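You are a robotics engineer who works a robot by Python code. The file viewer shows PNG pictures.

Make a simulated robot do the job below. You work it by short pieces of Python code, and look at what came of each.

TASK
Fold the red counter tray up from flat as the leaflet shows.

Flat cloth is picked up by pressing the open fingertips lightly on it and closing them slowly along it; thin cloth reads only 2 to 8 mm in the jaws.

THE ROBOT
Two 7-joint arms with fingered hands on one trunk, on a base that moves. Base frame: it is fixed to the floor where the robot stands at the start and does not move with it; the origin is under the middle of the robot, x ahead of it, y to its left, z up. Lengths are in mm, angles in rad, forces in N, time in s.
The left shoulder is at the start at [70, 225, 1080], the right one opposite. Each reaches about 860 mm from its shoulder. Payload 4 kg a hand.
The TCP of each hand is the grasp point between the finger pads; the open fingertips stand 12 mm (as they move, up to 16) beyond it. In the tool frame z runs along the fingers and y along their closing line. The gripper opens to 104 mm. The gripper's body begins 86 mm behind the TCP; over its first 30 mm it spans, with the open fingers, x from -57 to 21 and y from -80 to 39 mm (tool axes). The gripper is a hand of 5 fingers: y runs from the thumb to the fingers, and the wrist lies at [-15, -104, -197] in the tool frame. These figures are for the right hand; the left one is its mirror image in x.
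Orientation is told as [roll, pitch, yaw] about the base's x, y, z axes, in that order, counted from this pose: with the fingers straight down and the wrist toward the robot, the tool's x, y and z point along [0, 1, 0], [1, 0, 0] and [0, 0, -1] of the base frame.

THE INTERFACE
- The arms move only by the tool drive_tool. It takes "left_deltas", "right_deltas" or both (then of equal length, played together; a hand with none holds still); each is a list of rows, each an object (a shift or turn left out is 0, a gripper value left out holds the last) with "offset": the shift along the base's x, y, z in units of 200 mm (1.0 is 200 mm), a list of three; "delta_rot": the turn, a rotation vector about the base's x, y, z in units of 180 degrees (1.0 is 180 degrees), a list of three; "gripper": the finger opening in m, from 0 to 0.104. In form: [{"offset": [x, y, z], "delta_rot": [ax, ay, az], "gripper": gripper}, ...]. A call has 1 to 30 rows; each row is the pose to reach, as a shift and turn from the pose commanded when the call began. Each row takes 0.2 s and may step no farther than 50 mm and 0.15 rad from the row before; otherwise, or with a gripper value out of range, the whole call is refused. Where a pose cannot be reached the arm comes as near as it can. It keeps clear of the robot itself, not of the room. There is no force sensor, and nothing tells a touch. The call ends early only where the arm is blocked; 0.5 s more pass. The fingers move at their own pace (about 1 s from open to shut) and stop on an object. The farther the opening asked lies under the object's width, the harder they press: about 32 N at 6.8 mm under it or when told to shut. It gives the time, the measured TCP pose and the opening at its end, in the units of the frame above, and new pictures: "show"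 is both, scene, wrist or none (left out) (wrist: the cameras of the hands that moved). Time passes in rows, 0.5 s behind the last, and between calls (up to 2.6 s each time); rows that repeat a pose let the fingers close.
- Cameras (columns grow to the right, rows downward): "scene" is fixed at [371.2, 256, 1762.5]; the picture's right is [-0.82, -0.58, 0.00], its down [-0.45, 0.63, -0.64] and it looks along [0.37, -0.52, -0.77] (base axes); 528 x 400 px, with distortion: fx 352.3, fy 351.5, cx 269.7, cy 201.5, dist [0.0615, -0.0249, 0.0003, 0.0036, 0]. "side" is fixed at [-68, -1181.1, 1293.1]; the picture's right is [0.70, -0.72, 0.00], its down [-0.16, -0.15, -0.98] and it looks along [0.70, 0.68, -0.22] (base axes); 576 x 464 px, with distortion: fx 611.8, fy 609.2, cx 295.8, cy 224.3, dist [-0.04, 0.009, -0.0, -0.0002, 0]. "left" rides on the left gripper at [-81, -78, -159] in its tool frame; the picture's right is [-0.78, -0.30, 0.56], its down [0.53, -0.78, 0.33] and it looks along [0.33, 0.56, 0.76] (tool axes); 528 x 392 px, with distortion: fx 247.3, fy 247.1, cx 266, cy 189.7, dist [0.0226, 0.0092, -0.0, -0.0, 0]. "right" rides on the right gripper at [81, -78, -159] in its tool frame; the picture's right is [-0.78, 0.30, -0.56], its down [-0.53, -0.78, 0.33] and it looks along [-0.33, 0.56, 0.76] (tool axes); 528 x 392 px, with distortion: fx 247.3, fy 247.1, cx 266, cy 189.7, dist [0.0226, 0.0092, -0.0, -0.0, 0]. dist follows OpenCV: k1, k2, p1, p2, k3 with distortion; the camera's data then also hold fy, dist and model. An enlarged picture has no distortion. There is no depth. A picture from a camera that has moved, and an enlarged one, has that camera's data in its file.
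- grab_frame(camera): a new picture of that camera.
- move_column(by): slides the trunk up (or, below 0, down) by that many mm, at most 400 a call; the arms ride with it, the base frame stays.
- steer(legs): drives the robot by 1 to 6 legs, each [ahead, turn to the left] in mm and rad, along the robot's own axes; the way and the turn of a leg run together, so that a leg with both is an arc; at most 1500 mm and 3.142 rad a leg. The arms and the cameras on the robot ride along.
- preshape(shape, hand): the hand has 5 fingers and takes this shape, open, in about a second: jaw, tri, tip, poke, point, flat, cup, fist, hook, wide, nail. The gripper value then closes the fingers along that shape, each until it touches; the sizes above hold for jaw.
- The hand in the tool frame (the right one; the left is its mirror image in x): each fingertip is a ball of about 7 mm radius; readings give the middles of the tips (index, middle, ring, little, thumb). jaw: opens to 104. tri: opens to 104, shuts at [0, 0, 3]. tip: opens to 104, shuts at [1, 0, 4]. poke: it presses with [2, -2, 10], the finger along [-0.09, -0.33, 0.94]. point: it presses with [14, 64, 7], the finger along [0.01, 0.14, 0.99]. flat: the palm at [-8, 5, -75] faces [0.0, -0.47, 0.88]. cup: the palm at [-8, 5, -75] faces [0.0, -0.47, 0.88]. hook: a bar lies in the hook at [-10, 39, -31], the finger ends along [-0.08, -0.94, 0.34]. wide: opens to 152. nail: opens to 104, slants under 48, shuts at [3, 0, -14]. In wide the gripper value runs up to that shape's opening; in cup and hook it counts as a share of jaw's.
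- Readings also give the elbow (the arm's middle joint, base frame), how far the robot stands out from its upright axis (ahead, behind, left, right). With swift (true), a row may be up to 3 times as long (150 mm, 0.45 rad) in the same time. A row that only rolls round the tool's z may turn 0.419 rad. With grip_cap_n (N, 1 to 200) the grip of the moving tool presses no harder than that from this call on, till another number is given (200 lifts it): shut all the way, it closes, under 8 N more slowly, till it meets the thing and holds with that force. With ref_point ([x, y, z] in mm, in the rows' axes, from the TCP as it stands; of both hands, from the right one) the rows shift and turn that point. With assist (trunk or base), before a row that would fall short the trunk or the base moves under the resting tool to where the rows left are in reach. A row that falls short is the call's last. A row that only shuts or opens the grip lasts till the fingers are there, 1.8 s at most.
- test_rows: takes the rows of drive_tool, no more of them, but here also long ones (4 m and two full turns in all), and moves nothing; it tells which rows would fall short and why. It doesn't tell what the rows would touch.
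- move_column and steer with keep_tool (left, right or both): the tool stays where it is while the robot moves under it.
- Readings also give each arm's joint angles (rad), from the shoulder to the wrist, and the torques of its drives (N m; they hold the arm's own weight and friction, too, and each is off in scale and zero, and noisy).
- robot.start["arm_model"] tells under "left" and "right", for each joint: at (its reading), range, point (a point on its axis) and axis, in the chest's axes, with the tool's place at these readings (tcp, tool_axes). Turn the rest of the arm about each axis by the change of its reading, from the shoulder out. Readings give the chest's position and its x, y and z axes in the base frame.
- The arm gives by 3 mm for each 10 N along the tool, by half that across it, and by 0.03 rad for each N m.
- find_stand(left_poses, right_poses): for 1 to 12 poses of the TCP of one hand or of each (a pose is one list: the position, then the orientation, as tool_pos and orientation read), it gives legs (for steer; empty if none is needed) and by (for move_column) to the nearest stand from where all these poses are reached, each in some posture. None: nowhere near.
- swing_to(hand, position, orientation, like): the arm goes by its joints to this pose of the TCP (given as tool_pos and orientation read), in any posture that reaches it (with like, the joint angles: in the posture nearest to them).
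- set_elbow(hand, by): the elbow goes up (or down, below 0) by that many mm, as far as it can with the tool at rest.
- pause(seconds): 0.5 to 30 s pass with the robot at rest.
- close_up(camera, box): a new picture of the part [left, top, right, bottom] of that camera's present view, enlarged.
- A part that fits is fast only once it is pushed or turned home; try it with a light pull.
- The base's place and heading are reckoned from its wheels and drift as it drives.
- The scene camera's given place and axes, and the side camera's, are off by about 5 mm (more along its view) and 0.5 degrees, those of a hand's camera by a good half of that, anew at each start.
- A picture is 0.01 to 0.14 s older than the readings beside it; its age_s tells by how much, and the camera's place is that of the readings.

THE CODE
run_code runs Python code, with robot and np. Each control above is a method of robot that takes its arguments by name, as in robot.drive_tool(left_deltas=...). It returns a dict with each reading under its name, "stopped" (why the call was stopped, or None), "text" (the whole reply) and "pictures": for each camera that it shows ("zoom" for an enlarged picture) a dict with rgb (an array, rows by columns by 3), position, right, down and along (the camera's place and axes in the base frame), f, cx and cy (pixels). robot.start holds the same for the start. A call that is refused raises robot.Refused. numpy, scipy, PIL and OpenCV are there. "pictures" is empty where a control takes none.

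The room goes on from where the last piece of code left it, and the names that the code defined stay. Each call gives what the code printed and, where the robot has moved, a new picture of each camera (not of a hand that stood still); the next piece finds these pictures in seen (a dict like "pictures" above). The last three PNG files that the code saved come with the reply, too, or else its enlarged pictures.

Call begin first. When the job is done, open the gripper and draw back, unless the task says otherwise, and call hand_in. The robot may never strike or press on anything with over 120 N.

Request:
begin()

```text
The code runs in /workdir/runs/start0.
clock: 0.0
left_tool_pos: [570.9, 177.6, 962.3]
left_orientation: [0.0, 0.002, 0.0]
left_opening: 103.7
left_shape: jaw
left_fingertips: [[-6.8, 58.1, 3.2], [11.8, 59.5, 3.7], [28.1, 60.1, -1.0], [42.9, 56.8, -18.8], [-0.1, -58.8, 1.4]]
left_joint angles: [0.963, 0.368, -0.422, 1.899, 0.506, -2.007, 0.555]
left_joint torques: [17.65, 1.69, 4.1, 2.98, -0.33, 0.88, -0.23]
left_elbow: [336.2, 337.8, 916.6]
right_tool_pos: [493.5, -260.6, 974.8]
right_orientation: [-0.001, 0.001, 0.0]
right_opening: 103.5
right_shape: jaw
right_fingertips: [[6.3, 58.4, 3.4], [-11.0, 58.9, 3.7], [-28.2, 59.3, 0.6], [-42.7, 57.4, -19.3], [-0.5, -58.8, 1.9]]
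right_joint angles: [0.885, 0.737, -0.314, 2.166, 0.873, -2.007, 0.675]
right_joint torques: [14.5, 3.37, 7.52, 1.2, -0.48, 0.65, -0.15]
right_elbow: [272.3, -442.2, 935.7]
trunk travel left (down, up): [-575.0, 365.0]
robot x, y, heading: [1.1, 1.5, -0.0]
stands out: [647.0, 270.0, 408.0, 522.0]
chest position: [0.2, -0.6, 1079.9]
chest axes: [[1.0, 0.0, -0.0002], [0.0, 1.0, 0.0], [0.0002, 0.0, 1.0]]
at 0 s; pictures: scene, right, left, side
```

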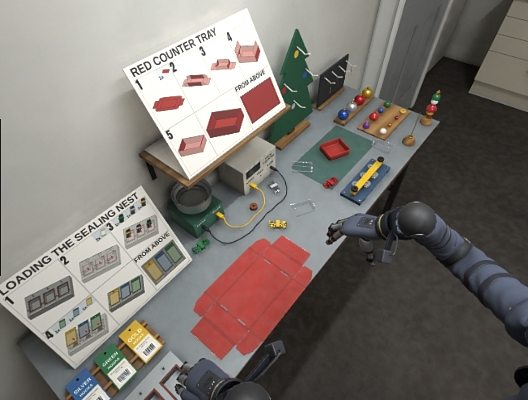

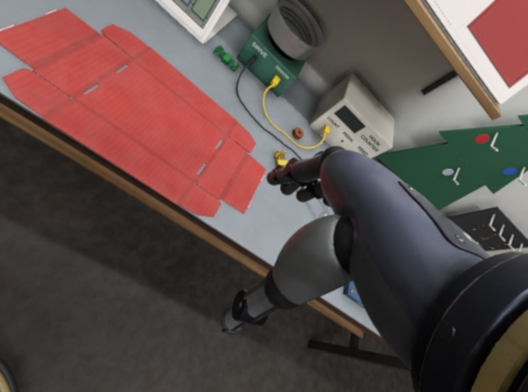

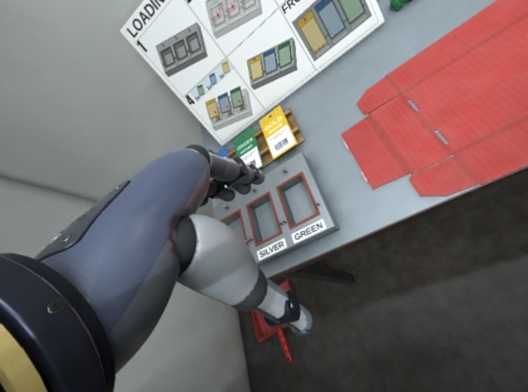

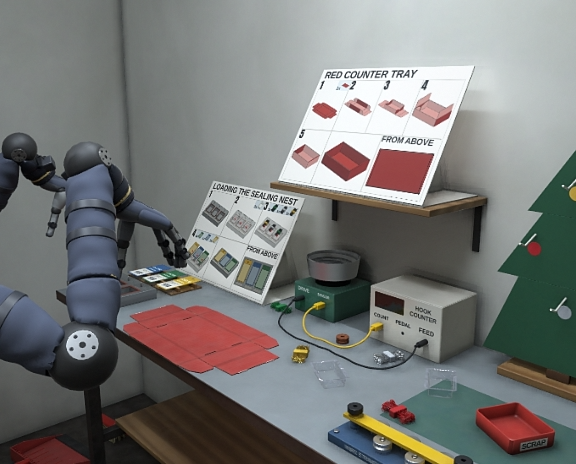

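```python
from PIL import Image
import cv2
def sv(p,name):
    Image.fromarray(p['rgb']).save(name)
r=robot.close_up(camera='side',box=[280,55,480,215]); sv(r['pictures']['zoom'],'a.png'); print(r['text'])
r=robot.close_up(camera='scene',box=[115,0,295,190]); sv(r['pictures']['zoom'],'b.png')
r=robot.close_up(camera='scene',box=[180,225,325,370]); sv(r['pictures']['zoom'],'c.png')
print(robot.start.keys()); print(robot.start['arm_model'])
```

```text
2.85 times; it has an f, cx and cy of its own
dict_keys(['stopped', 'text', 'clock', 'left_tool_pos', 'left_orientation', 'left_opening', 'left_shape', 'left_fingertips', 'left_joint angles', 'left_joint torques', 'left_elbow', 'right_tool_pos', 'right_orientation', 'right_opening', 'right_shape', 'right_fingertips', 'right_joint angles', 'right_joint torques', 'right_elbow', 'trunk travel left (down, up)', 'robot x, y, heading', 'stands out', 'chest position', 'chest axes', 'pictures', 'arm_model'])
{'left': {'at': [0.96377, 0.36757, -0.4215, 1.89839, 0.50562, -2.008, 0.55432], 'range': [[-1.15192, 2.96706], [-0.40143, 2.56563], [-2.56563, 2.56563], [0.03491, 2.51327], [-2.86234, 2.86234], [-2.00713, 2.00713], [-3.00197, 3.00197]], 'point': [[69.8, 155.0, 0.1], [69.8, 225.0, 0.1], [145.7, 260.6, -52.6], [335.6, 336.0, -162.3], [390.0, 293.0, -88.5], [466.0, 192.4, 80.4], [499.1, 192.5, 36.5]], 'axis': [[0.0, -1.0, 0.0], [0.5703, 0.0, 0.8214], [-0.7666, -0.3593, 0.5323], [0.036, -0.8516, -0.523], [-0.3604, 0.4771, -0.8016], [-0.42, -0.8503, -0.3172], [-0.602, -0.0005, 0.7985]], 'slides': [False, False, False, False, False, False, False], 'tcp': [570.4, 177.5, -116.8], 'tool_axes': [[-0.0004, 1.0, 0.0004], [1.0, 0.0004, 0.0002], [0.0002, 0.0004, -1.0]]}, 'right': {'at': [0.88471, 0.73635, -0.31433, 2.16665, 0.87232, -2.008,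 0.67562], 'range': [[-1.15192, 2.96706], [-0.40143, 2.56563], [-2.56563, 2.56563], [0.03491, 2.51327], [-2.86234, 2.86234], [-2.00713, 2.00713], [-3.00197, 3.00197]], 'point': [[69.8, -155.0, 0.1], [69.8, -225.0, 0.1], [126.6, -291.4, -46.4], [274.3, -442.0, -142.7], [323.1, -394.3, -67.9], [388.3, -274.9, 93.1], [421.4, -274.9, 49.2]], 'axis': [[0.0, -1.0, 0.0], [-0.6333, 0.0, -0.7739], [0.5734, -0.6716, -0.4692], [-0.2985, -0.7046, 0.6438], [0.3097, 0.5666, 0.7636], [0.4994, -0.7803, 0.3765], [0.602, 0.0, -0.7985]], 'slides': [False, False, False, False, False, False, False], 'tcp': [492.8, -259.9, -104.2], 'tool_axes': [[0.0, 1.0, 0.0], [1.0, 0.0, 0.0002], [0.0002, 0.0, -1.0]]}}
at 0 s; pictures: a.png, b.png, c.png
```

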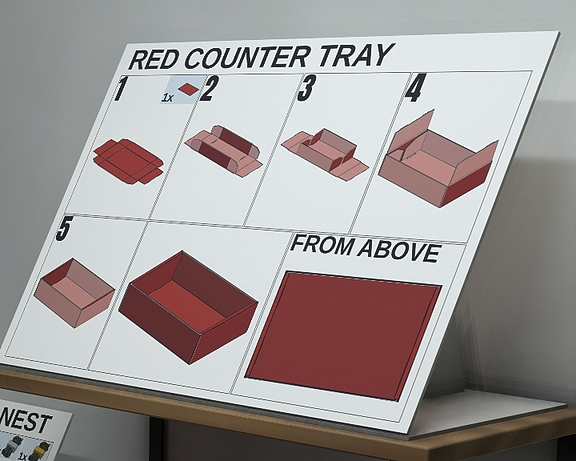

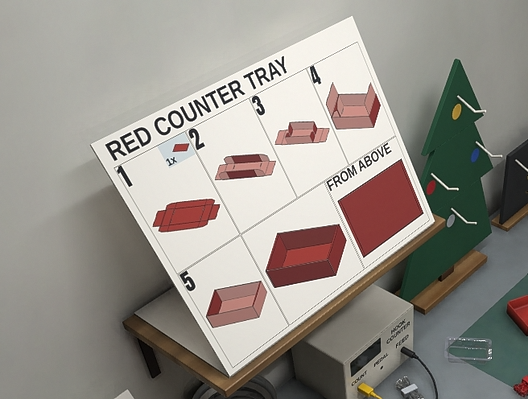

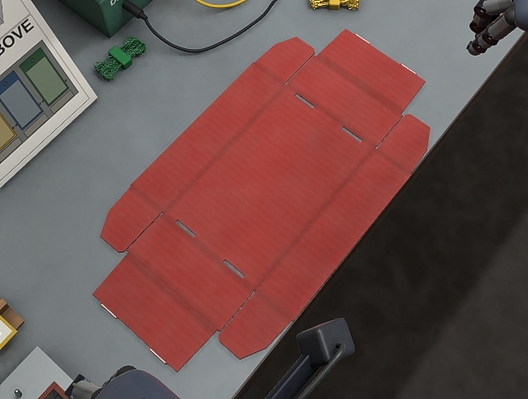

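```python
r=robot.close_up(camera='side',box=[305,75,390,143]); sv(r['pictures']['zoom'],'a.png'); print(r['text'])
r=robot.close_up(camera='side',box=[375,70,465,143]); sv(r['pictures']['zoom'],'b.png')
r=robot.close_up(camera='side',box=[285,125,380,195]); sv(r['pictures']['zoom'],'c.png')
```

```text
6.71 times; it has an f, cx and cy of its own
at 0 s; pictures: a.png, b.png, c.png
```

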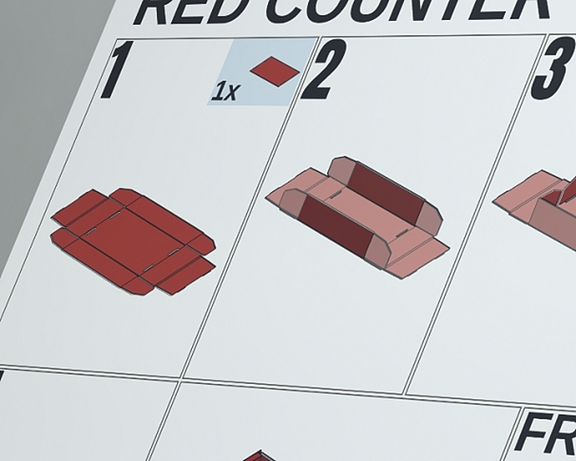

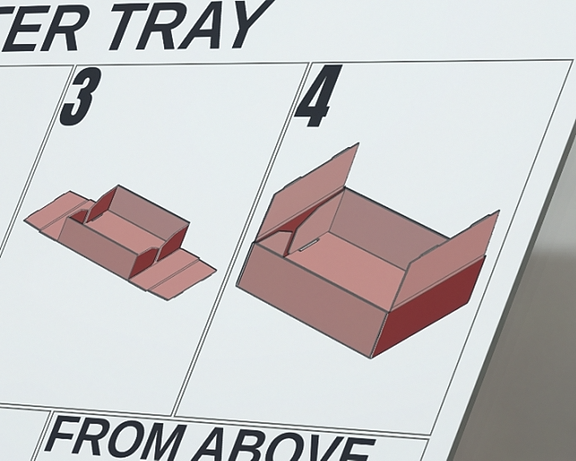

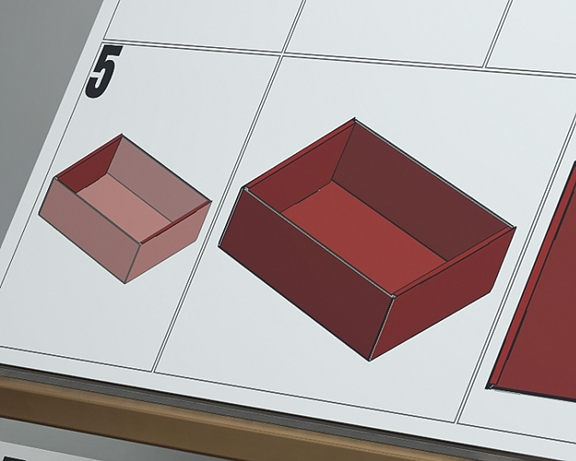

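```python
def cam(p): return {k:v for k,v in p.items() if k!='rgb'}
def ray(p,u,v):
    fx=p['f']; fy=p.get('fy',fx)
    if p.get('dist') is not None and np.any(np.array(p['dist'])!=0):
        K=np.array([[fx,0,p['cx']],[0,fy,p['cy']],[0,0,1.]])
        x,y=cv2.undistortPoints(np.array([[[u,v]]],float),K,np.array(p['dist'],float))[0,0]
    else: x,y=(u-p['cx'])/fx,(v-p['cy'])/fy
    d=np.array(p['along'])+x*np.array(p['right'])+y*np.array(p['down'])
    return np.array(p['position'],float),d/np.linalg.norm(d)
def onz(p,u,v,z):
    o,d=ray(p,u,v); return o+d*(z-o[2])/d[2]
def tri(*obs):
    A=np.zeros((3,3));b=np.zeros(3);rs=[]
    for p,u,v in obs:
        o,d=ray(p,u,v);M=np.eye(3)-np.outer(d,d);A+=M;b+=M@o;rs.append((o,M))
    X=np.linalg.solve(A,b)
    return X,[round(float(np.linalg.norm(M@(X-o))),1) for o,M in rs]
def proj(p,X):
    X=np.atleast_2d(np.array(X,float))-np.array(p['position'])
    c=np.stack([X@np.array(p['right']),X@np.array(p['down']),X@np.array(p['along'])],1)
    fx=p['f']; fy=p.get('fy',fx)
    K=np.array([[fx,0,p['cx']],[0,fy,p['cy']],[0,0,1.]])
    dist=np.array(p['dist'],float) if p.get('dist') is not None else np.zeros(5)
    return cv2.projectPoints(c,np.zeros(3),np.zeros(3),K,dist)[0][:,0]
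def zoom(c,box,name=None,s=1):
    p=robot.close_up(camera=c,box=box)['pictures']['zoom']
    if name:
        im=Image.fromarray(p['rgb'])
        if s!=1: im=im.resize((int(im.width*s),int(im.height*s)),Image.LANCZOS)
        im.save(name)
    return p
np.set_printoptions(precision=1,suppress=True)
zs=zoom('side',[110,290,290,390],'a.png',2)
zc=zoom('scene',[185,230,320,365],'b.png',2)
zr=zoom('right',[0,0,280,230],'c.png',2)
print(cam(zs),zs['rgb'].shape);print(cam(zc),zc['rgb'].shape);print(cam(zr)); print(cam(robot.start['pictures']['scene']))
```

```text
{'position': array([  -68. , -1181.1,  1293.1]), 'right': array([ 0.7, -0.7,  0. ]), 'down': array([-0.2, -0.2, -1. ]), 'along': array([ 0.7,  0.7, -0.2]), 'f': 1945.3, 'cx': 594.3, 'cy': -140.8, 'age_s': 0.049} (461, 576, 3)
{'position': array([ 371.2,  256. , 1762.5]), 'right': array([-0.8, -0.6,  0. ]), 'down': array([-0.4,  0.6, -0.6]), 'along': array([ 0.4, -0.5, -0.8]), 'f': 1054.1, 'cx': 315.4, 'cy': -85.3, 'age_s': 0.025} (399, 528, 3)
{'position': array([ 414.5, -180.5, 1134.2]), 'right': array([ 0.3, -0.8,  0.6]), 'down': array([-0.8, -0.5, -0.3]), 'along': array([ 0.6, -0.3, -0.8]), 'f': 427.6, 'cx': 466.3, 'cy': 323.0, 'age_s': 0.043}
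{'position': array([ 371.2,  256. , 1762.5]), 'right': array([-0.8, -0.6,  0. ]), 'down': array([-0.4,  0.6, -0.6]), 'along': array([ 0.4, -0.5, -0.8]), 'f': 352.3, 'cx': 269.7, 'cy': 201.5, 'fy': 351.5, 'dist': array([ 0.1, -0. ,  0. ,  0. ,  0. ]), 'model': 'radial', 'age_s': 0.025}
at 0 s; pictures: a.png, b.png, c.png
```

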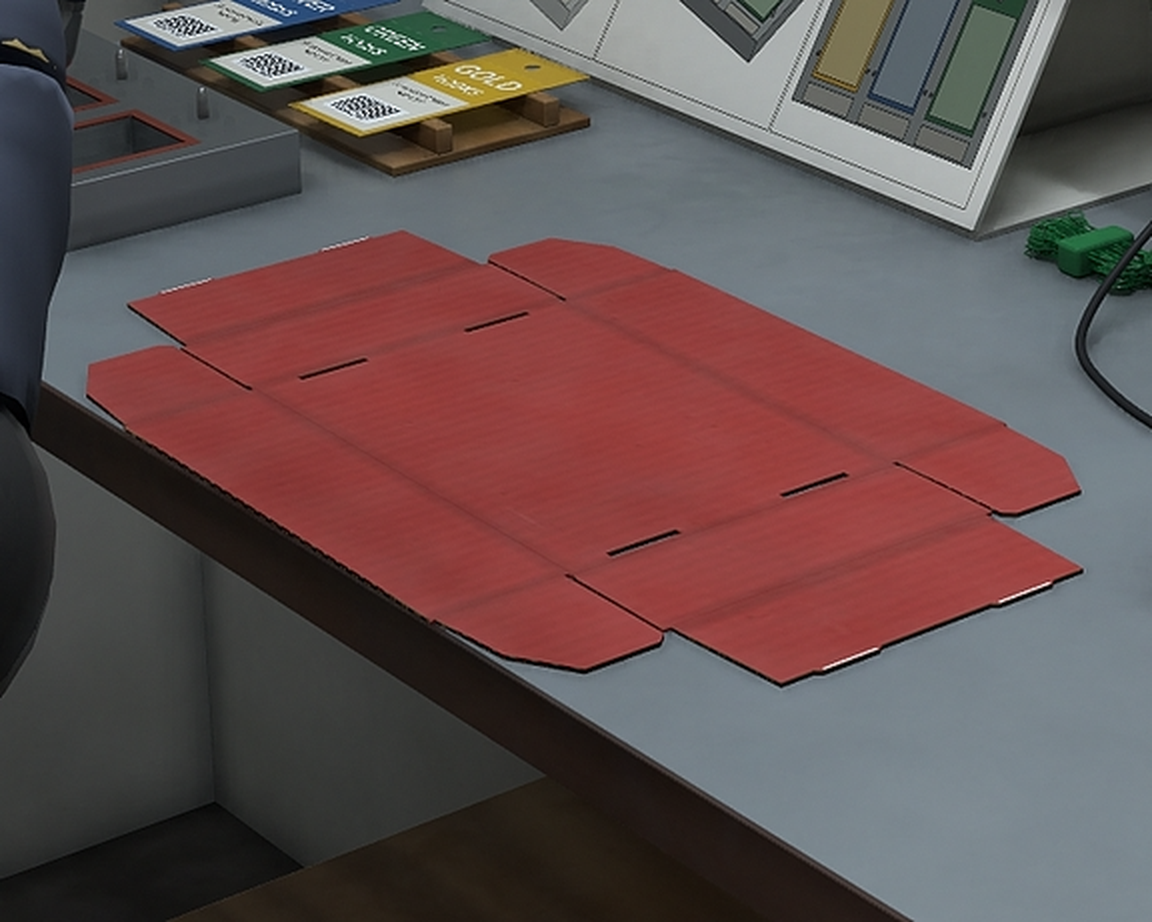

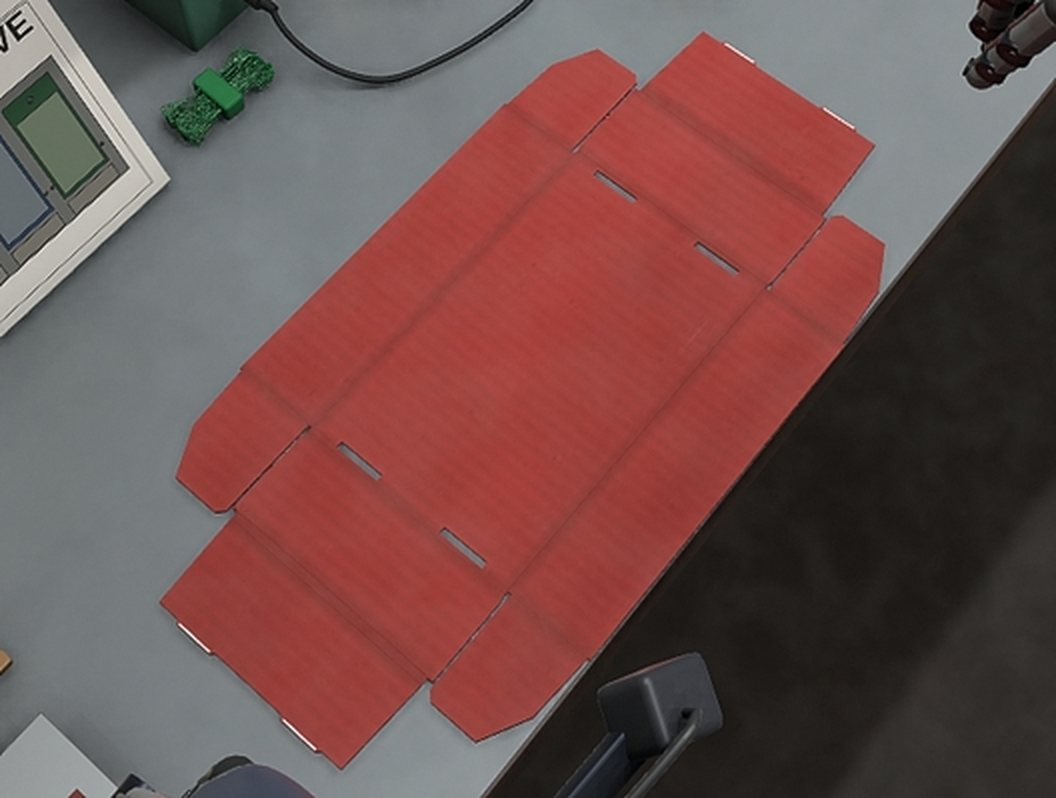

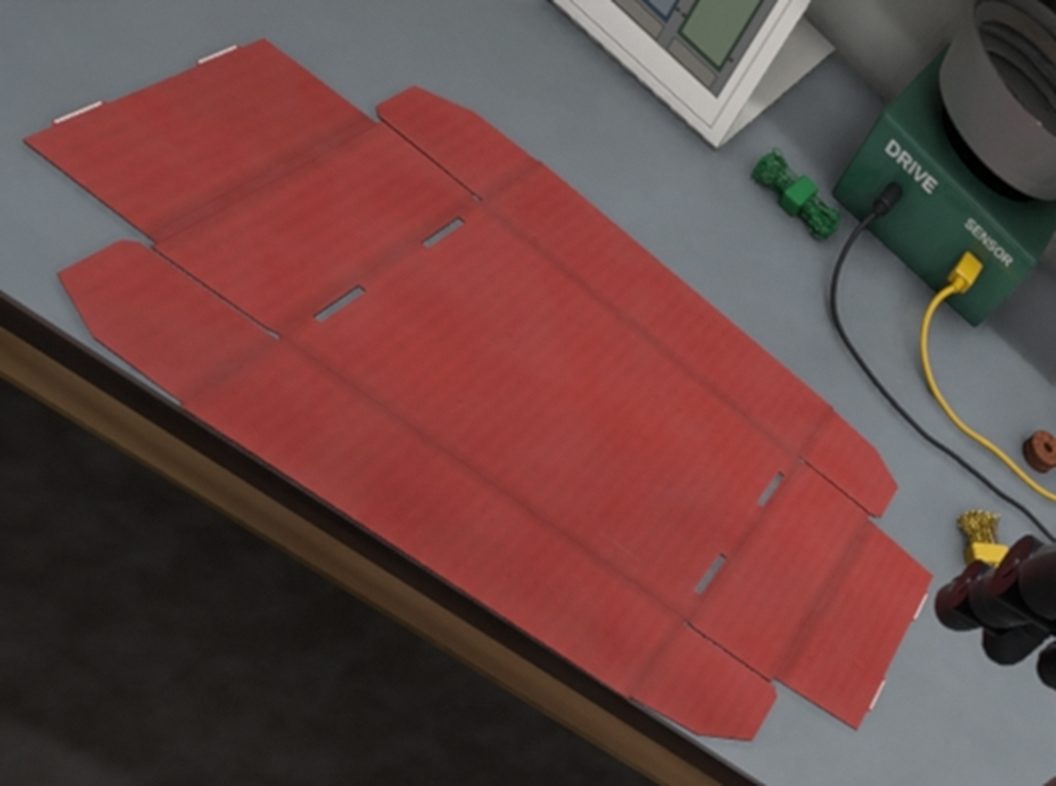

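```python
def h(x,s=2): return (x+0.5)/s-0.5
P={ # side, scene, right
'floorNL':((251,388),(509,594),(278,337)),
'floorFL':((565,299),(310,427),(481,199)),
'floorNR':((567,575),(769,289),(686,621)),
'floorFR':((895,463),(574,152),(801,460)),
'endNL':((128,303),(342,768),(24,140)),
'endFL':((404,231),(160,602),(265,39)),
'endNR':((781,683),(874,146),(857,728)),
'endFR':((1083,570),(703,32),(932,576)),
'earNLtip':((88,364),(477,741),(58,274)),
'earFRtip':((1081,491),(598,49),(897,485)),
'wallFL':((675,269),(241,369),(541,160)),
'wallFR':((1005,423),(507,103),(833,407)),
'wallNR':((434,622),(846,343),(630,698)),
'wallNL':((125,430),(591,660),(181,404)),
}
W={}
for k,v in P.items():
    X,e=tri(*[(p,h(a),h(b)) for p,(a,b) in zip((zs,zc,zr),v)]); W[k]=X
    print(k,X,e)
```

```text
floorNL [638.2 -12.5 745.5] [10.1, 9.8, 2.6]
floorFL [772.7 -21.3 744.6] [10.1, 9.5, 2.0]
floorNR [ 624.1 -220.   746. ] [8.9, 9.4, 0.6]
floorFR [ 758.  -228.9  744.4] [9.5, 8.8, 1.4]
endNL [652.5  95.2 744.9] [10.4, 9.9, 3.2]
endFL [773.9  87.8 743.6] [10.7, 9.7, 2.8]
endNR [ 624.2 -327.   745.3] [8.7, 8.9, 0.9]
endFR [ 744.6 -335.6  744.1] [9.1, 8.0, 1.5]
earNLtip [609.2  50.1 745.7] [9.8, 10.1, 3.1]
earFRtip [ 787.8 -290.4  744.3] [9.1, 8.2, 1.7]
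wallFL [823.3 -24.9 743.8] [10.4, 9.7, 1.9]
wallFR [ 807.9 -231.1  745.1] [9.5, 8.3, 1.3]
wallNR [ 574.5 -216.6  745.9] [8.9, 9.3, 0.4]
wallNL [588.4  -9.9 744.7] [9.5, 10.1, 2.0]
at 0 s; pictures: none, as the robot has not moved
```

```python
from scipy.spatial.transform import Rotation as Rot, Slerp
R0=np.array([[0,1,0],[1,0,0],[0,0,-1.]]).T
def RR(roll=0,pitch=0,yaw=0,deg=True):
    return Rot.from_euler('xyz',[roll,pitch,yaw],degrees=deg).as_matrix()@R0
def ori(R): return Rot.from_matrix(R@R0.T).as_euler('xyz')
last=dict(robot.start)
def upd(r):
    global last
    for k,v in r.items():
        if k not in('pictures',): last[k]=v
    return r
def meas(hd): return np.array(last[hd+'_tool_pos'],float),RR(*last[hd+'_orientation'],deg=False)
cmd={hd:meas(hd) for hd in('left','right')}
def sync(hd=None):
    for x in ([hd] if hd else ['left','right']): cmd[x]=meas(x)
def tips(hd):
    p,R=meas(hd); return p+np.array(last[hd+'_fingertips'])@R.T
def st(hs=('left','right')):
    for hd in hs:
        p,R=meas(hd)
        print(hd,'pos',p,'err',p-cmd[hd][0],'ori',np.degrees(ori(R)),'open',last[hd+'_opening'],last[hd+'_shape'],'q',last[hd+'_joint angles'])
r=upd(robot.preshape(shape='nail',hand='right')); print(r['text'])
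r=upd(robot.drive_tool(right_deltas=[{'gripper':0.04}]*2)); print(r['text'])
print(proj(robot.start['pictures']['side'],meas('right')[0]),proj(robot.start['pictures']['scene'],meas('right')[0]))
zoom('scene',[320,200,420,280],'a.png',2)
zoom('right',[180,110,400,330],'b.png',2)
```

```text
clock: 0.9
left_tool_pos: [570.8, 177.6, 962.3]
left_orientation: [0.0, 0.002, 0.0]
left_opening: 103.7
left_shape: jaw
left_fingertips: [[-6.8, 58.1, 3.2], [11.8, 59.5, 3.7], [28.1, 60.1, -1.0], [42.9, 56.8, -18.8], [-0.1, -58.8, 1.4]]
left_joint angles: [0.963, 0.368, -0.422, 1.899, 0.506, -2.007, 0.555]
left_joint torques: [17.78, 1.79, 4.06, 3.21, -0.34, 0.9, -0.26]
left_elbow: [336.2, 337.8, 916.6]
right_tool_pos: [493.4, -260.6, 974.9]
right_orientation: [-0.001, 0.001, 0.0]
right_opening: 103.3
right_shape: nail
right_fingertips: [[-0.1, 57.9, 3.4], [-9.2, -3.4, -41.7], [-24.7, -8.0, -49.9], [-36.1, -9.2, -56.0], [-0.5, -58.8, 1.9]]
right_joint angles: [0.885, 0.737, -0.314, 2.168, 0.873, -2.009, 0.675]
right_joint torques: [14.54, 3.04, 7.38, 1.01, -0.5, 0.63, -0.14]
right_elbow: [272.3, -442.2, 935.7]
trunk travel left (down, up): [-575.0, 365.0]
robot x, y, heading: [1.1, 1.5, -0.0]
stands out: [647.0, 270.0, 408.0, 521.0]
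chest position: [0.2, -0.6, 1079.9]
chest axes: [[1.0, 0.0, -0.0001], [0.0, 1.0, 0.0], [0.0001, 0.0, 1.0]]
clock: 2.6
left_tool_pos: [570.9, 177.6, 962.3]
left_orientation: [0.0, 0.002, 0.0]
left_opening: 103.7
left_shape: jaw
left_fingertips: [[-6.8, 58.1, 3.2], [11.8, 59.5, 3.7], [28.1, 60.1, -1.0], [42.9, 56.8, -18.8], [-0.1, -58.8, 1.4]]
left_joint angles: [0.963, 0.368, -0.422, 1.899, 0.506, -2.007, 0.555]
left_joint torques: [17.72, 1.64, 4.1, 2.9, -0.33, 0.86, -0.22]
left_elbow: [336.2, 337.8, 916.6]
right_tool_pos: [493.5, -260.6, 974.8]
right_orientation: [-0.001, 0.001, 0.0]
right_opening: 39.1
right_shape: nail
right_fingertips: [[1.7, 26.9, -13.9], [-9.0, -4.0, -46.7], [-25.0, -7.3, -54.7], [-36.4, -8.0, -61.8], [1.4, -27.2, -15.3]]
right_joint angles: [0.885, 0.737, -0.314, 2.166, 0.873, -2.007, 0.675]
right_joint torques: [14.24, 3.18, 7.52, 1.06, -0.49, 0.65, -0.14]
right_elbow: [272.3, -442.2, 935.7]
right joints allow a turn about the tool's z of: [2.443, -3.665]
trunk travel left (down, up): [-575.0, 365.0]
robot x, y, heading: [1.1, 1.5, -0.0]
stands out: [647.0, 270.0, 408.0, 522.0]
chest position: [0.2, -0.6, 1079.9]
chest axes: [[1.0, 0.0, -0.0002], [0.0, 1.0, 0.0001], [0.0002, -0.0001, 1.0]]
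[[144.  271.3]] [[346.4 248.7]]
at 3 s; pictures: scene, right, side, a.png, b.png
```

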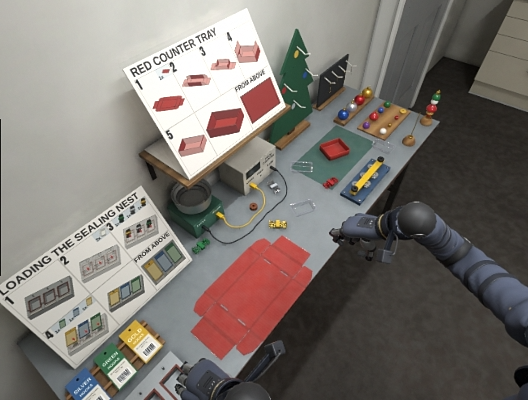

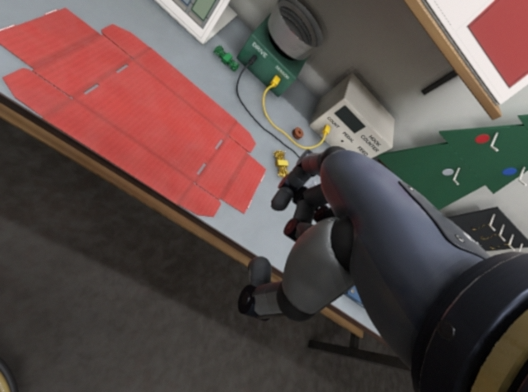

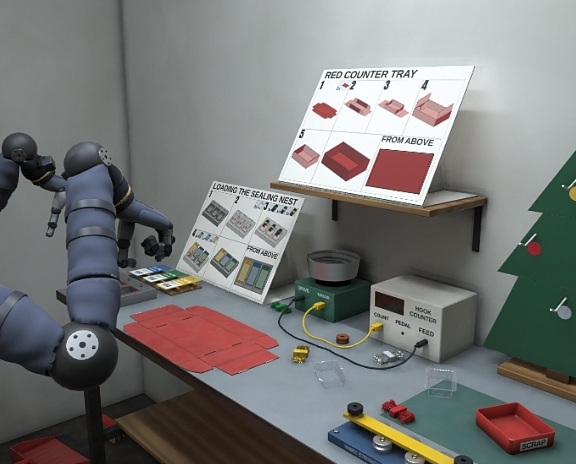

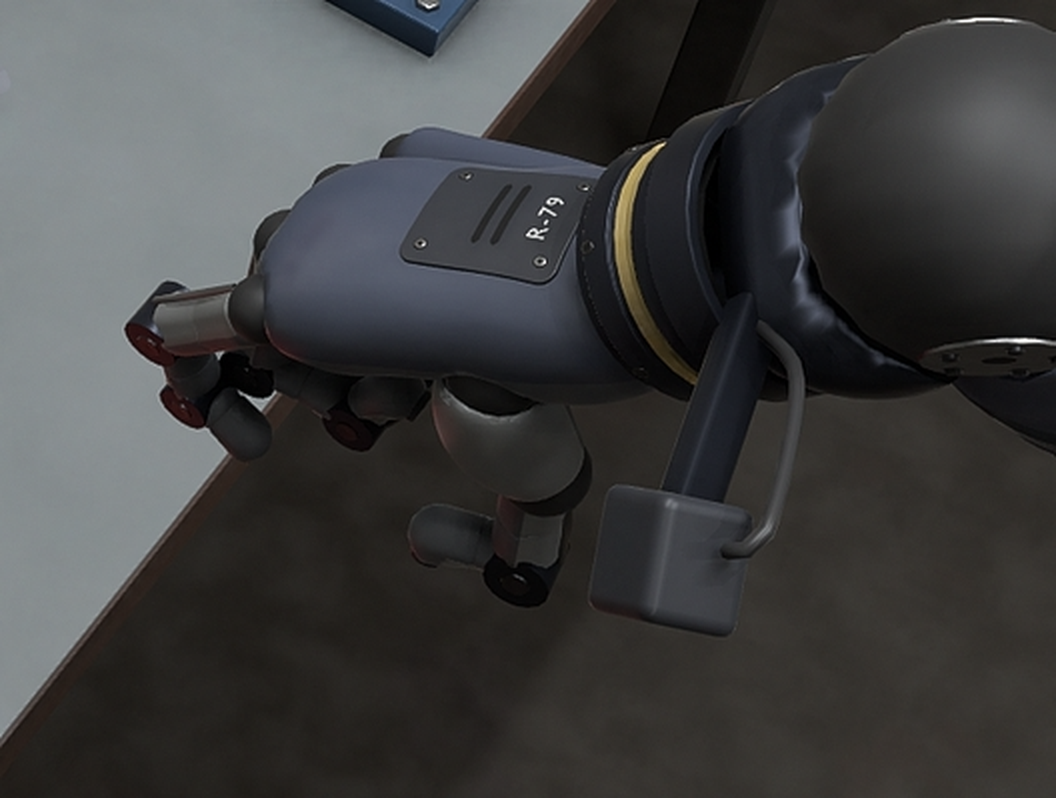

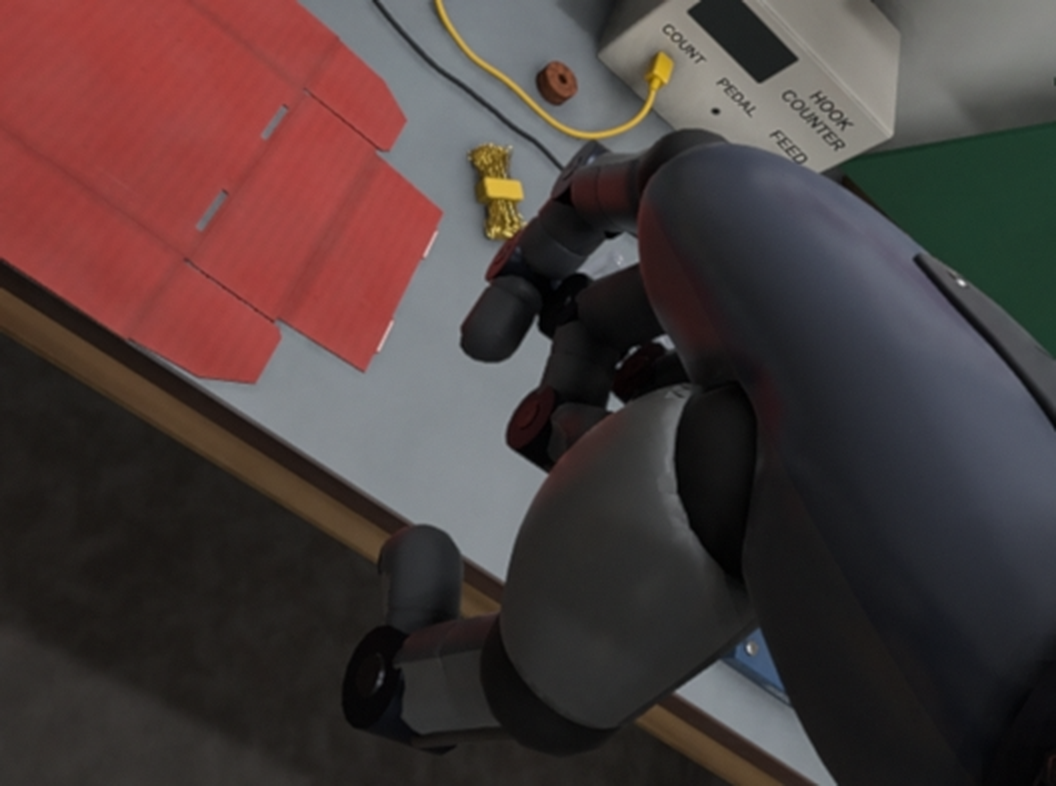

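```python
zoom('side',[110,205,190,285],'a.png',2)
zoom('right',[230,170,310,250],'b.png',1.5)
zoom('right',[220,240,300,320],'c.png',1.5)
```

```text
at 3 s; pictures: a.png, b.png, c.png
```

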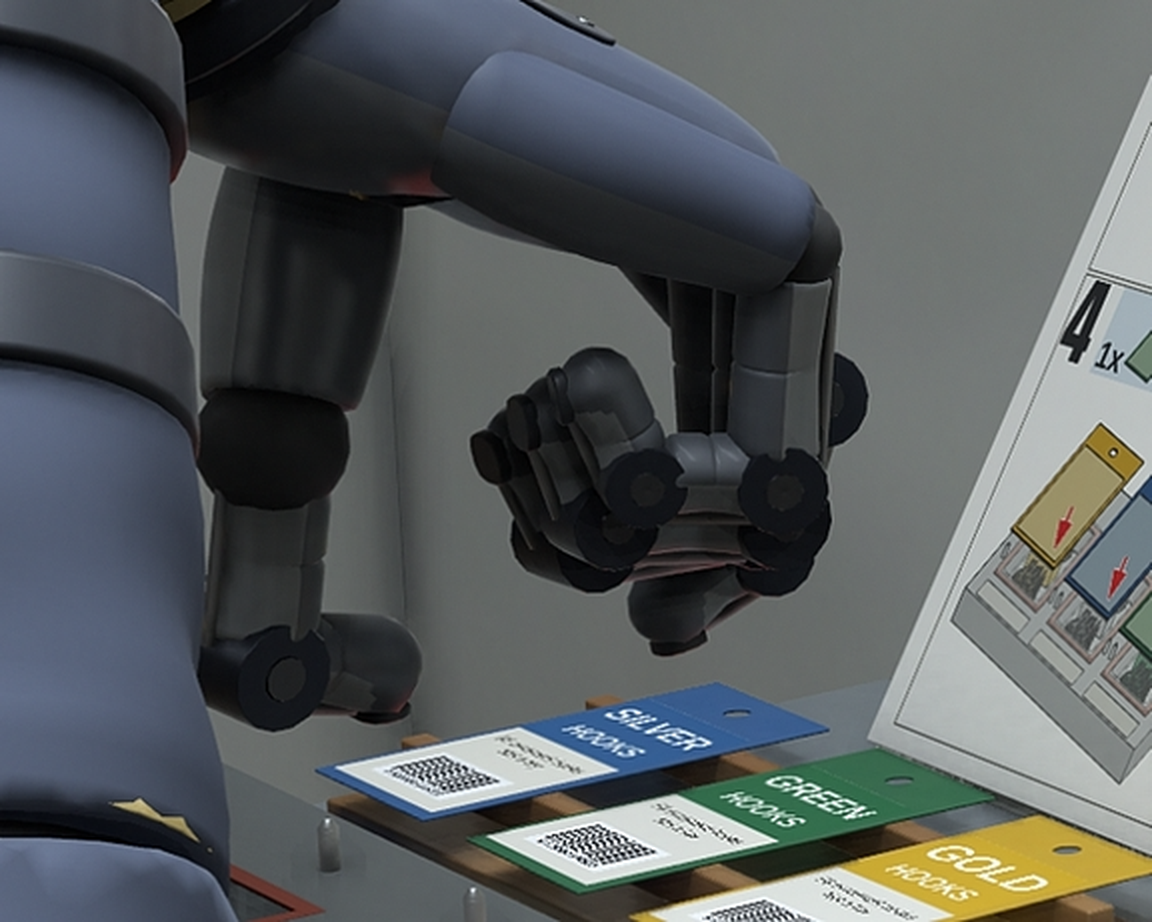

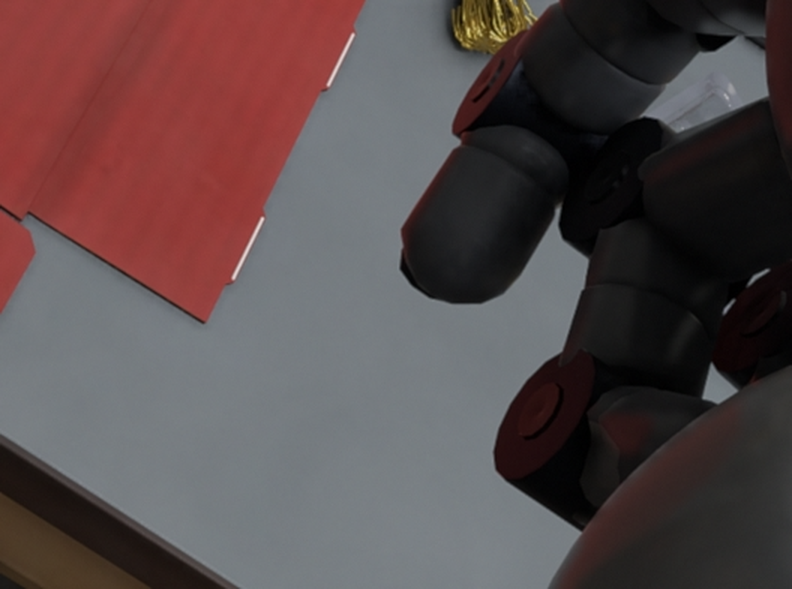

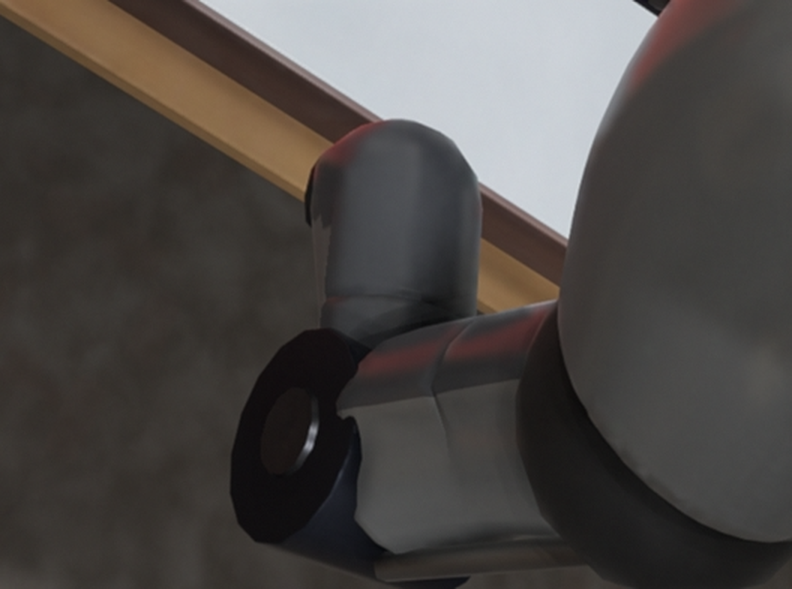

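```python
from scipy.optimize import least_squares
AM=robot.start['arm_model']
def fk(hd,q,all=False):
    m=AM[hd];R=np.eye(3);t=np.zeros(3);pts=[]
    for i in range(7):
        a=np.array(m['axis'][i]);a=a/np.linalg.norm(a);p=np.array(m['point'][i])
        pts.append(R@p+t)
        Ri=Rot.from_rotvec(a*(q[i]-m['at'][i])).as_matrix()
        t=R@(p-Ri@p)+t;R=R@Ri
    P=R@np.array(m['tcp'])+t;RT=R@np.array(m['tool_axes']).T
    return (P,RT,np.array(pts)) if all else (P,RT)
def ik(hd,p,R,chest,q0=None):
    m=AM[hd];lo,hi=np.array(m['range']).T
    q0=np.clip(np.array(q0 if q0 is not None else m['at']),lo+.05,hi-.05);mid=(lo+hi)/2
    def f(q):
        P,RT=fk(hd,q)
        return np.r_[P+chest-p,200*Rot.from_matrix(RT@R.T).as_rotvec(),1.0*((q-mid)/(hi-lo)*2)**3]
    s=least_squares(f,q0,bounds=(lo,hi),max_nfev=60)
    return s.x,np.linalg.norm(s.fun[:6]),np.min(np.minimum(s.x-lo,hi-s.x))
tests=[('right',(590,-150,745),RR(0,0,0)),('right',(810,-150,750),RR(0,0,0)),('right',(690,-320,750),RR(0,0,90)),('right',(690,-200,800),RR(0,0,90)),('right',(690,-220,780),RR(-30,0,90)),('right',(690,-220,780),RR(30,0,90)),('right',(690,-220,780),RR(0,-30,90)),('right',(690,-220,780),RR(0,20,90)),
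('left',(700,-80,750),RR(0,0,-90)),('left',(710,80,750),RR(0,0,-90)),('left',(700,-150,750),RR(0,0,-90)),('left',(700,-80,750),RR(0,20,-90)),('left',(810,-80,750),RR(0,0,0))]
for ch in [(0,0,1080),(130,0,1080),(130,0,1200),(180,-120,1200),(130,-120,1200),(200,-120,1150),(230,-120,1250)]:
    print(ch,[ (lambda s:f'{s[1]:.0f}/{s[2]:.2f}')(ik(hd,np.array(p),R,np.array(ch))) for hd,p,R in tests])
S0=robot.start['pictures']
for n,(a,b) in {'leafcorner':((191,260),(262,304)),'shelfL':((140,153),(271,183)),'shelfR':((191,187),(430,210)),'gold':((278,224),(300,354)),'green':((200,245),(281,307)),'leafTopR':((143,186),(306,199))}.items():
    print(n,tri((S0['scene'],*a),(S0['side'],*b)))
for n,uv in {'nestcorner':(172,352),'rack':(163,345),'clear':(302,208),'cable':(225,243),'edge1':(240,366),'edge2':(400,165)}.items(): print(n,onz(S0['scene'],*uv,744))
```

```text
(0, 0, 1080) ['0/0.64', '8/0.09', '25/0.09', '3/0.10', '0/1.00', '75/0.09', '30/0.09', '0/0.19', '32/0.09', '19/0.09', '49/0.06', '46/0.06', '54/0.03']
(130, 0, 1080) ['0/0.30', '0/0.76', '0/0.59', '0/0.68', '0/0.73', '0/0.22', '0/0.51', '0/0.64', '0/0.54', '0/0.75', '0/0.34', '0/0.35', '0/0.30']
(130, 0, 1200) ['0/0.55', '0/0.69', '0/0.66', '0/0.77', '0/0.95', '14/0.09', '0/0.47', '0/0.72', '0/0.42', '0/0.75', '0/0.15', '0/0.21', '0/0.12']
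(180, -120, 1200) ['0/0.51', '0/0.59', '0/0.86', '0/0.92', '0/0.71', '0/0.50', '0/0.76', '0/0.78', '0/0.81', '0/0.83', '0/0.67', '0/0.70', '0/0.60']
(130, -120, 1200) ['0/0.59', '0/0.49', '0/0.80', '0/0.86', '0/0.90', '9/0.09', '0/0.67', '0/0.80', '0/0.70', '0/0.77', '0/0.55', '0/0.59', '0/0.52']
(200, -120, 1150) ['0/0.36', '0/0.69', '0/0.78', '0/0.86', '0/0.54', '0/0.53', '0/0.77', '0/0.76', '0/0.91', '0/0.81', '0/0.72', '0/0.68', '0/0.67']
(230, -120, 1250) ['0/0.60', '0/0.64', '0/0.94', '0/0.93', '0/0.68', '0/0.60', '0/0.85', '0/0.81', '0/0.85', '0/0.92', '0/0.70', '0/0.73', '0/0.64']
leafcorner (array([932.7, -81.1, 747.5]), [9.0, 9.0])
shelfL (array([1013.9,  -88.5, 1098. ]), [49.0, 49.0])
shelfR (array([1143.7, -333. ,  919.2]), [126.3, 126.3])
gold (array([ 778.9, -364.8,  750.4]), [7.4, 7.4])
green (array([ 945. , -139.3,  751.5]), [8.0, 8.0])
leafTopR (array([1078.5,  -98.6, 1003.7]), [9.6, 9.6])
nestcorner [767.3 163.  744. ]
rack [801.2 164.2 744. ]
clear [ 743.6 -474.6  744. ]
cable [ 876.8 -192.3  744. ]
edge1 [592.4  83.3 744. ]
edge2 [ 539.9 -893.7  744. ]
at 3 s; pictures: none, as the robot has not moved
```

```python
def interp(p0,Ra,p1,Rb,n):
    s=Slerp([0,1],Rot.from_matrix([Ra,Rb]))
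    return [(p0+(p1-p0)*(i+1)/n,s((i+1)/n).as_matrix()) for i in range(n)]
def nsteps(p0,Ra,p1,Rb,step=40,astep=0.13):
    return max(1,int(np.ceil(np.linalg.norm(p1-p0)/step)),int(np.ceil(Rot.from_matrix(Rb@Ra.T).magnitude()/astep)))
def rows(hd,path,g=None):
    p0,Ra=cmd[hd];out=[]
    for i,w in enumerate(path):
        d={'offset':((w[0]-p0)/200).tolist(),'delta_rot':(Rot.from_matrix(w[1]@Ra.T).as_rotvec()/np.pi).tolist()}
        if len(w)>2 and w[2] is not None: d['gripper']=w[2]/1000
        elif g is not None: d['gripper']=g/1000
        out.append(d)
    return out
def play(L=None,R=None,**kw):
    n=max(len(L or []),len(R or []))
    ps={k:list(v)+[v[-1]]*(n-len(v)) for k,v in(('left',L),('right',R)) if v}
    for i in range(0,n,30):
        a={k+'_deltas':rows(k,v[i:i+30]) for k,v in ps.items()}
        r=upd(robot.drive_tool(**a,**kw))
        if r['stopped']:
            print('STOPPED',r['stopped']);print(r['text'][:600])
            for k in ps: sync(k)
            return False
        for k,v in ps.items(): cmd[k]=(np.array(v[i:i+30][-1][0],float),v[i:i+30][-1][1])
    return True
def line(hd,p=None,R=None,g=None,step=40,astep=0.13,frm=None):
    p0,Ra=frm[:2] if frm is not None else cmd[hd]
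    p=p0 if p is None else np.array(p,float);R=Ra if R is None else R
    return [(a,b,g) for a,b in interp(p0,Ra,p,R,nsteps(p0,Ra,p,R,step,astep))]
def go(hd,p=None,R=None,g=None,step=40,astep=0.13,**kw):
    pa=line(hd,p,R,g,step,astep)
    return play(L=pa,**kw) if hd=='left' else play(R=pa,**kw)
def rel(hd,d,**kw): return go(hd,cmd[hd][0]+np.array(d,float),**kw)
r=upd(robot.move_column(by=120)); sync()
play(L=line('left',(480,180,1000)),R=line('right',(480,-200,1000)))
st()
r=upd(robot.steer(legs=[[0,-0.615],[208,0],[0,0.615]]));print(r['text']);sync()
```

```text
left pos [ 476.7  182.5 1001.4] err [-3.3  2.5  1.4] ori [0. 0. 0.] open 103.7 jaw q [0.824, 0.747, -0.698, 2.279, 0.7, -1.82, 0.972]
right pos [ 478.8 -198.1 1001.5] err [-1.2  1.9  1.5] ori [-0.1  0.1  0. ] open 40.6 nail q [0.778, 0.785, -0.637, 2.276, 0.719, -1.791, 0.923]
clock: 11.0
left_tool_pos: [647.7, 64.8, 1003.1]
left_orientation: [0.002, 0.002, 0.002]
left_opening: 103.7
left_shape: jaw
left_fingertips: [[-6.8, 58.1, 3.2], [11.8, 59.5, 3.7], [28.1, 60.1, -1.0], [42.9, 56.8, -18.8], [-0.1, -58.8, 1.4]]
left_joint angles: [0.824, 0.745, -0.695, 2.278, 0.703, -1.822, 0.969]
left_joint torques: [14.14, 3.45, 5.66, 1.77, -0.6, 0.53, -0.27]
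left_elbow: [434.9, 325.2, 1039.2]
right_tool_pos: [648.9, -315.9, 1000.3]
right_orientation: [-0.001, 0.001, 0.002]
right_opening: 40.6
right_shape: nail
right_fingertips: [[1.7, 26.9, -13.9], [-9.0, -4.0, -46.7], [-25.0, -7.3, -54.7], [-36.4, -8.0, -61.8], [1.1, -28.1, -15.6]]
right_joint angles: [0.778, 0.785, -0.635, 2.278, 0.719, -1.792, 0.925]
right_joint torques: [12.8, 3.25, 8.69, 2.33, -0.64, 0.62, -0.11]
right_elbow: [420.4, -566.9, 1038.7]
trunk travel left (down, up): [-694.0, 246.0]
robot x, y, heading: [167.3, -116.3, 0.005]
stands out: [554.0, 270.0, 517.0, 528.0]
chest position: [170.7, -117.2, 1199.5]
chest axes: [[1.0, 0.0011, -0.0002], [-0.0011, 1.0, 0.0006], [0.0002, -0.0006, 1.0]]
at 11 s; pictures: scene, right, left, side
```

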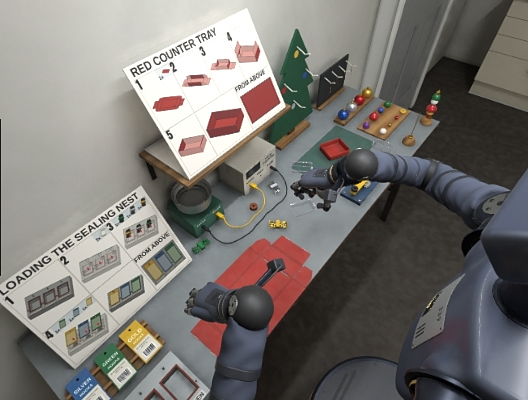

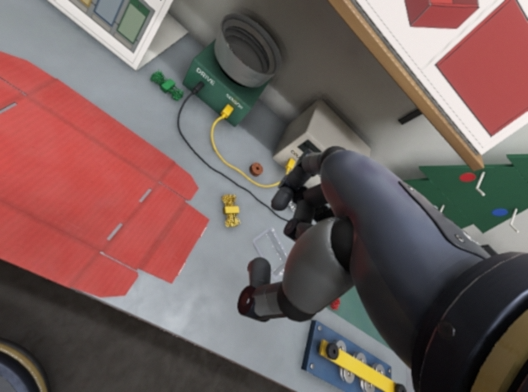

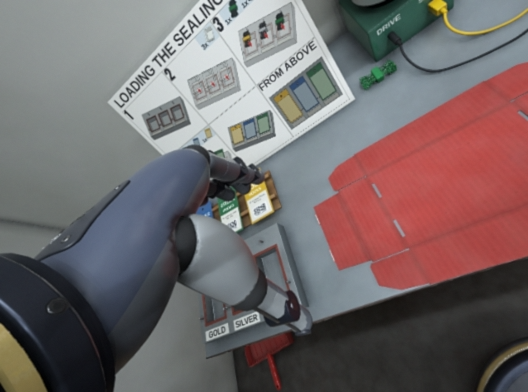

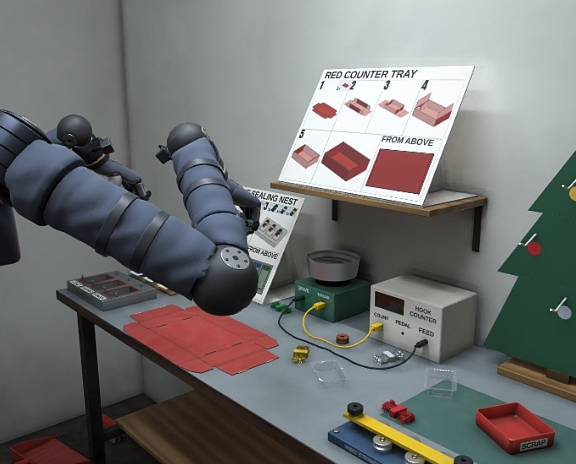

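```python
def gof(hd,p=None,R=None,g=None,**kw):
    # free-air move with one correction
    p=cmd[hd][0] if p is None else np.array(p,float); R=cmd[hd][1] if R is None else R
    ok=go(hd,p,R,g,**kw)
    if not ok: return False
    m,Rm=meas(hd)
    if np.linalg.norm(m-p)>0.8 or Rot.from_matrix(Rm@R.T).magnitude()>0.006:
        go(hd); sync(hd); ok=go(hd,p,R)
    return ok
views=[]
def grab(c): return robot.grab_frame(camera=c)['pictures'][c]
r=upd(robot.preshape(shape='nail',hand='left'))
gof('left',(640,170,980),g=40)
ims=[]
for p,R in [((680,-290,860),RR(0,0,0)),((640,-260,900),RR(0,0,-20)),((740,-260,850),RR(0,0,50)),((700,-280,860),RR(0,15,30))]:
    gof('right',p,R); st(['right']); im=grab('right'); views.append(('right',im,meas('right'))); ims.append(im['rgb'])
Image.fromarray(np.vstack([np.hstack(ims[:2]),np.hstack(ims[2:])])).save('a.png')
```

```text
right pos [ 680.5 -290.3  859. ] err [ 0.5 -0.3 -1. ] ori [-0.1  0.2  0. ] open 40.6 nail q [0.557, 0.703, -0.812, 2.051, 0.393, -1.452, 0.918]
right pos [ 642.6 -260.2  900.2] err [ 2.6 -0.2  0.2] ori [  0.1  -0.1 -20.1] open 40.6 nail q [0.6, 0.518, -0.853, 2.178, 0.202, -1.923, 1.239]
right pos [ 739.6 -260.1  850.2] err [-0.4 -0.1  0.2] ori [ 0.3 -0.1 50.1] open 40.6 nail q [0.796, 0.682, -0.906, 1.621, 1.119, -1.058, -0.194]
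right pos [ 699.4 -280.7  859.5] err [-0.6 -0.7 -0.5] ori [-0.1 15.2 30. ] open 40.6 nail q [0.845, 0.675, -0.948, 1.747, 0.923, -1.398, 0.319]
at 23 s; pictures: scene, right, left, side, a.png
```

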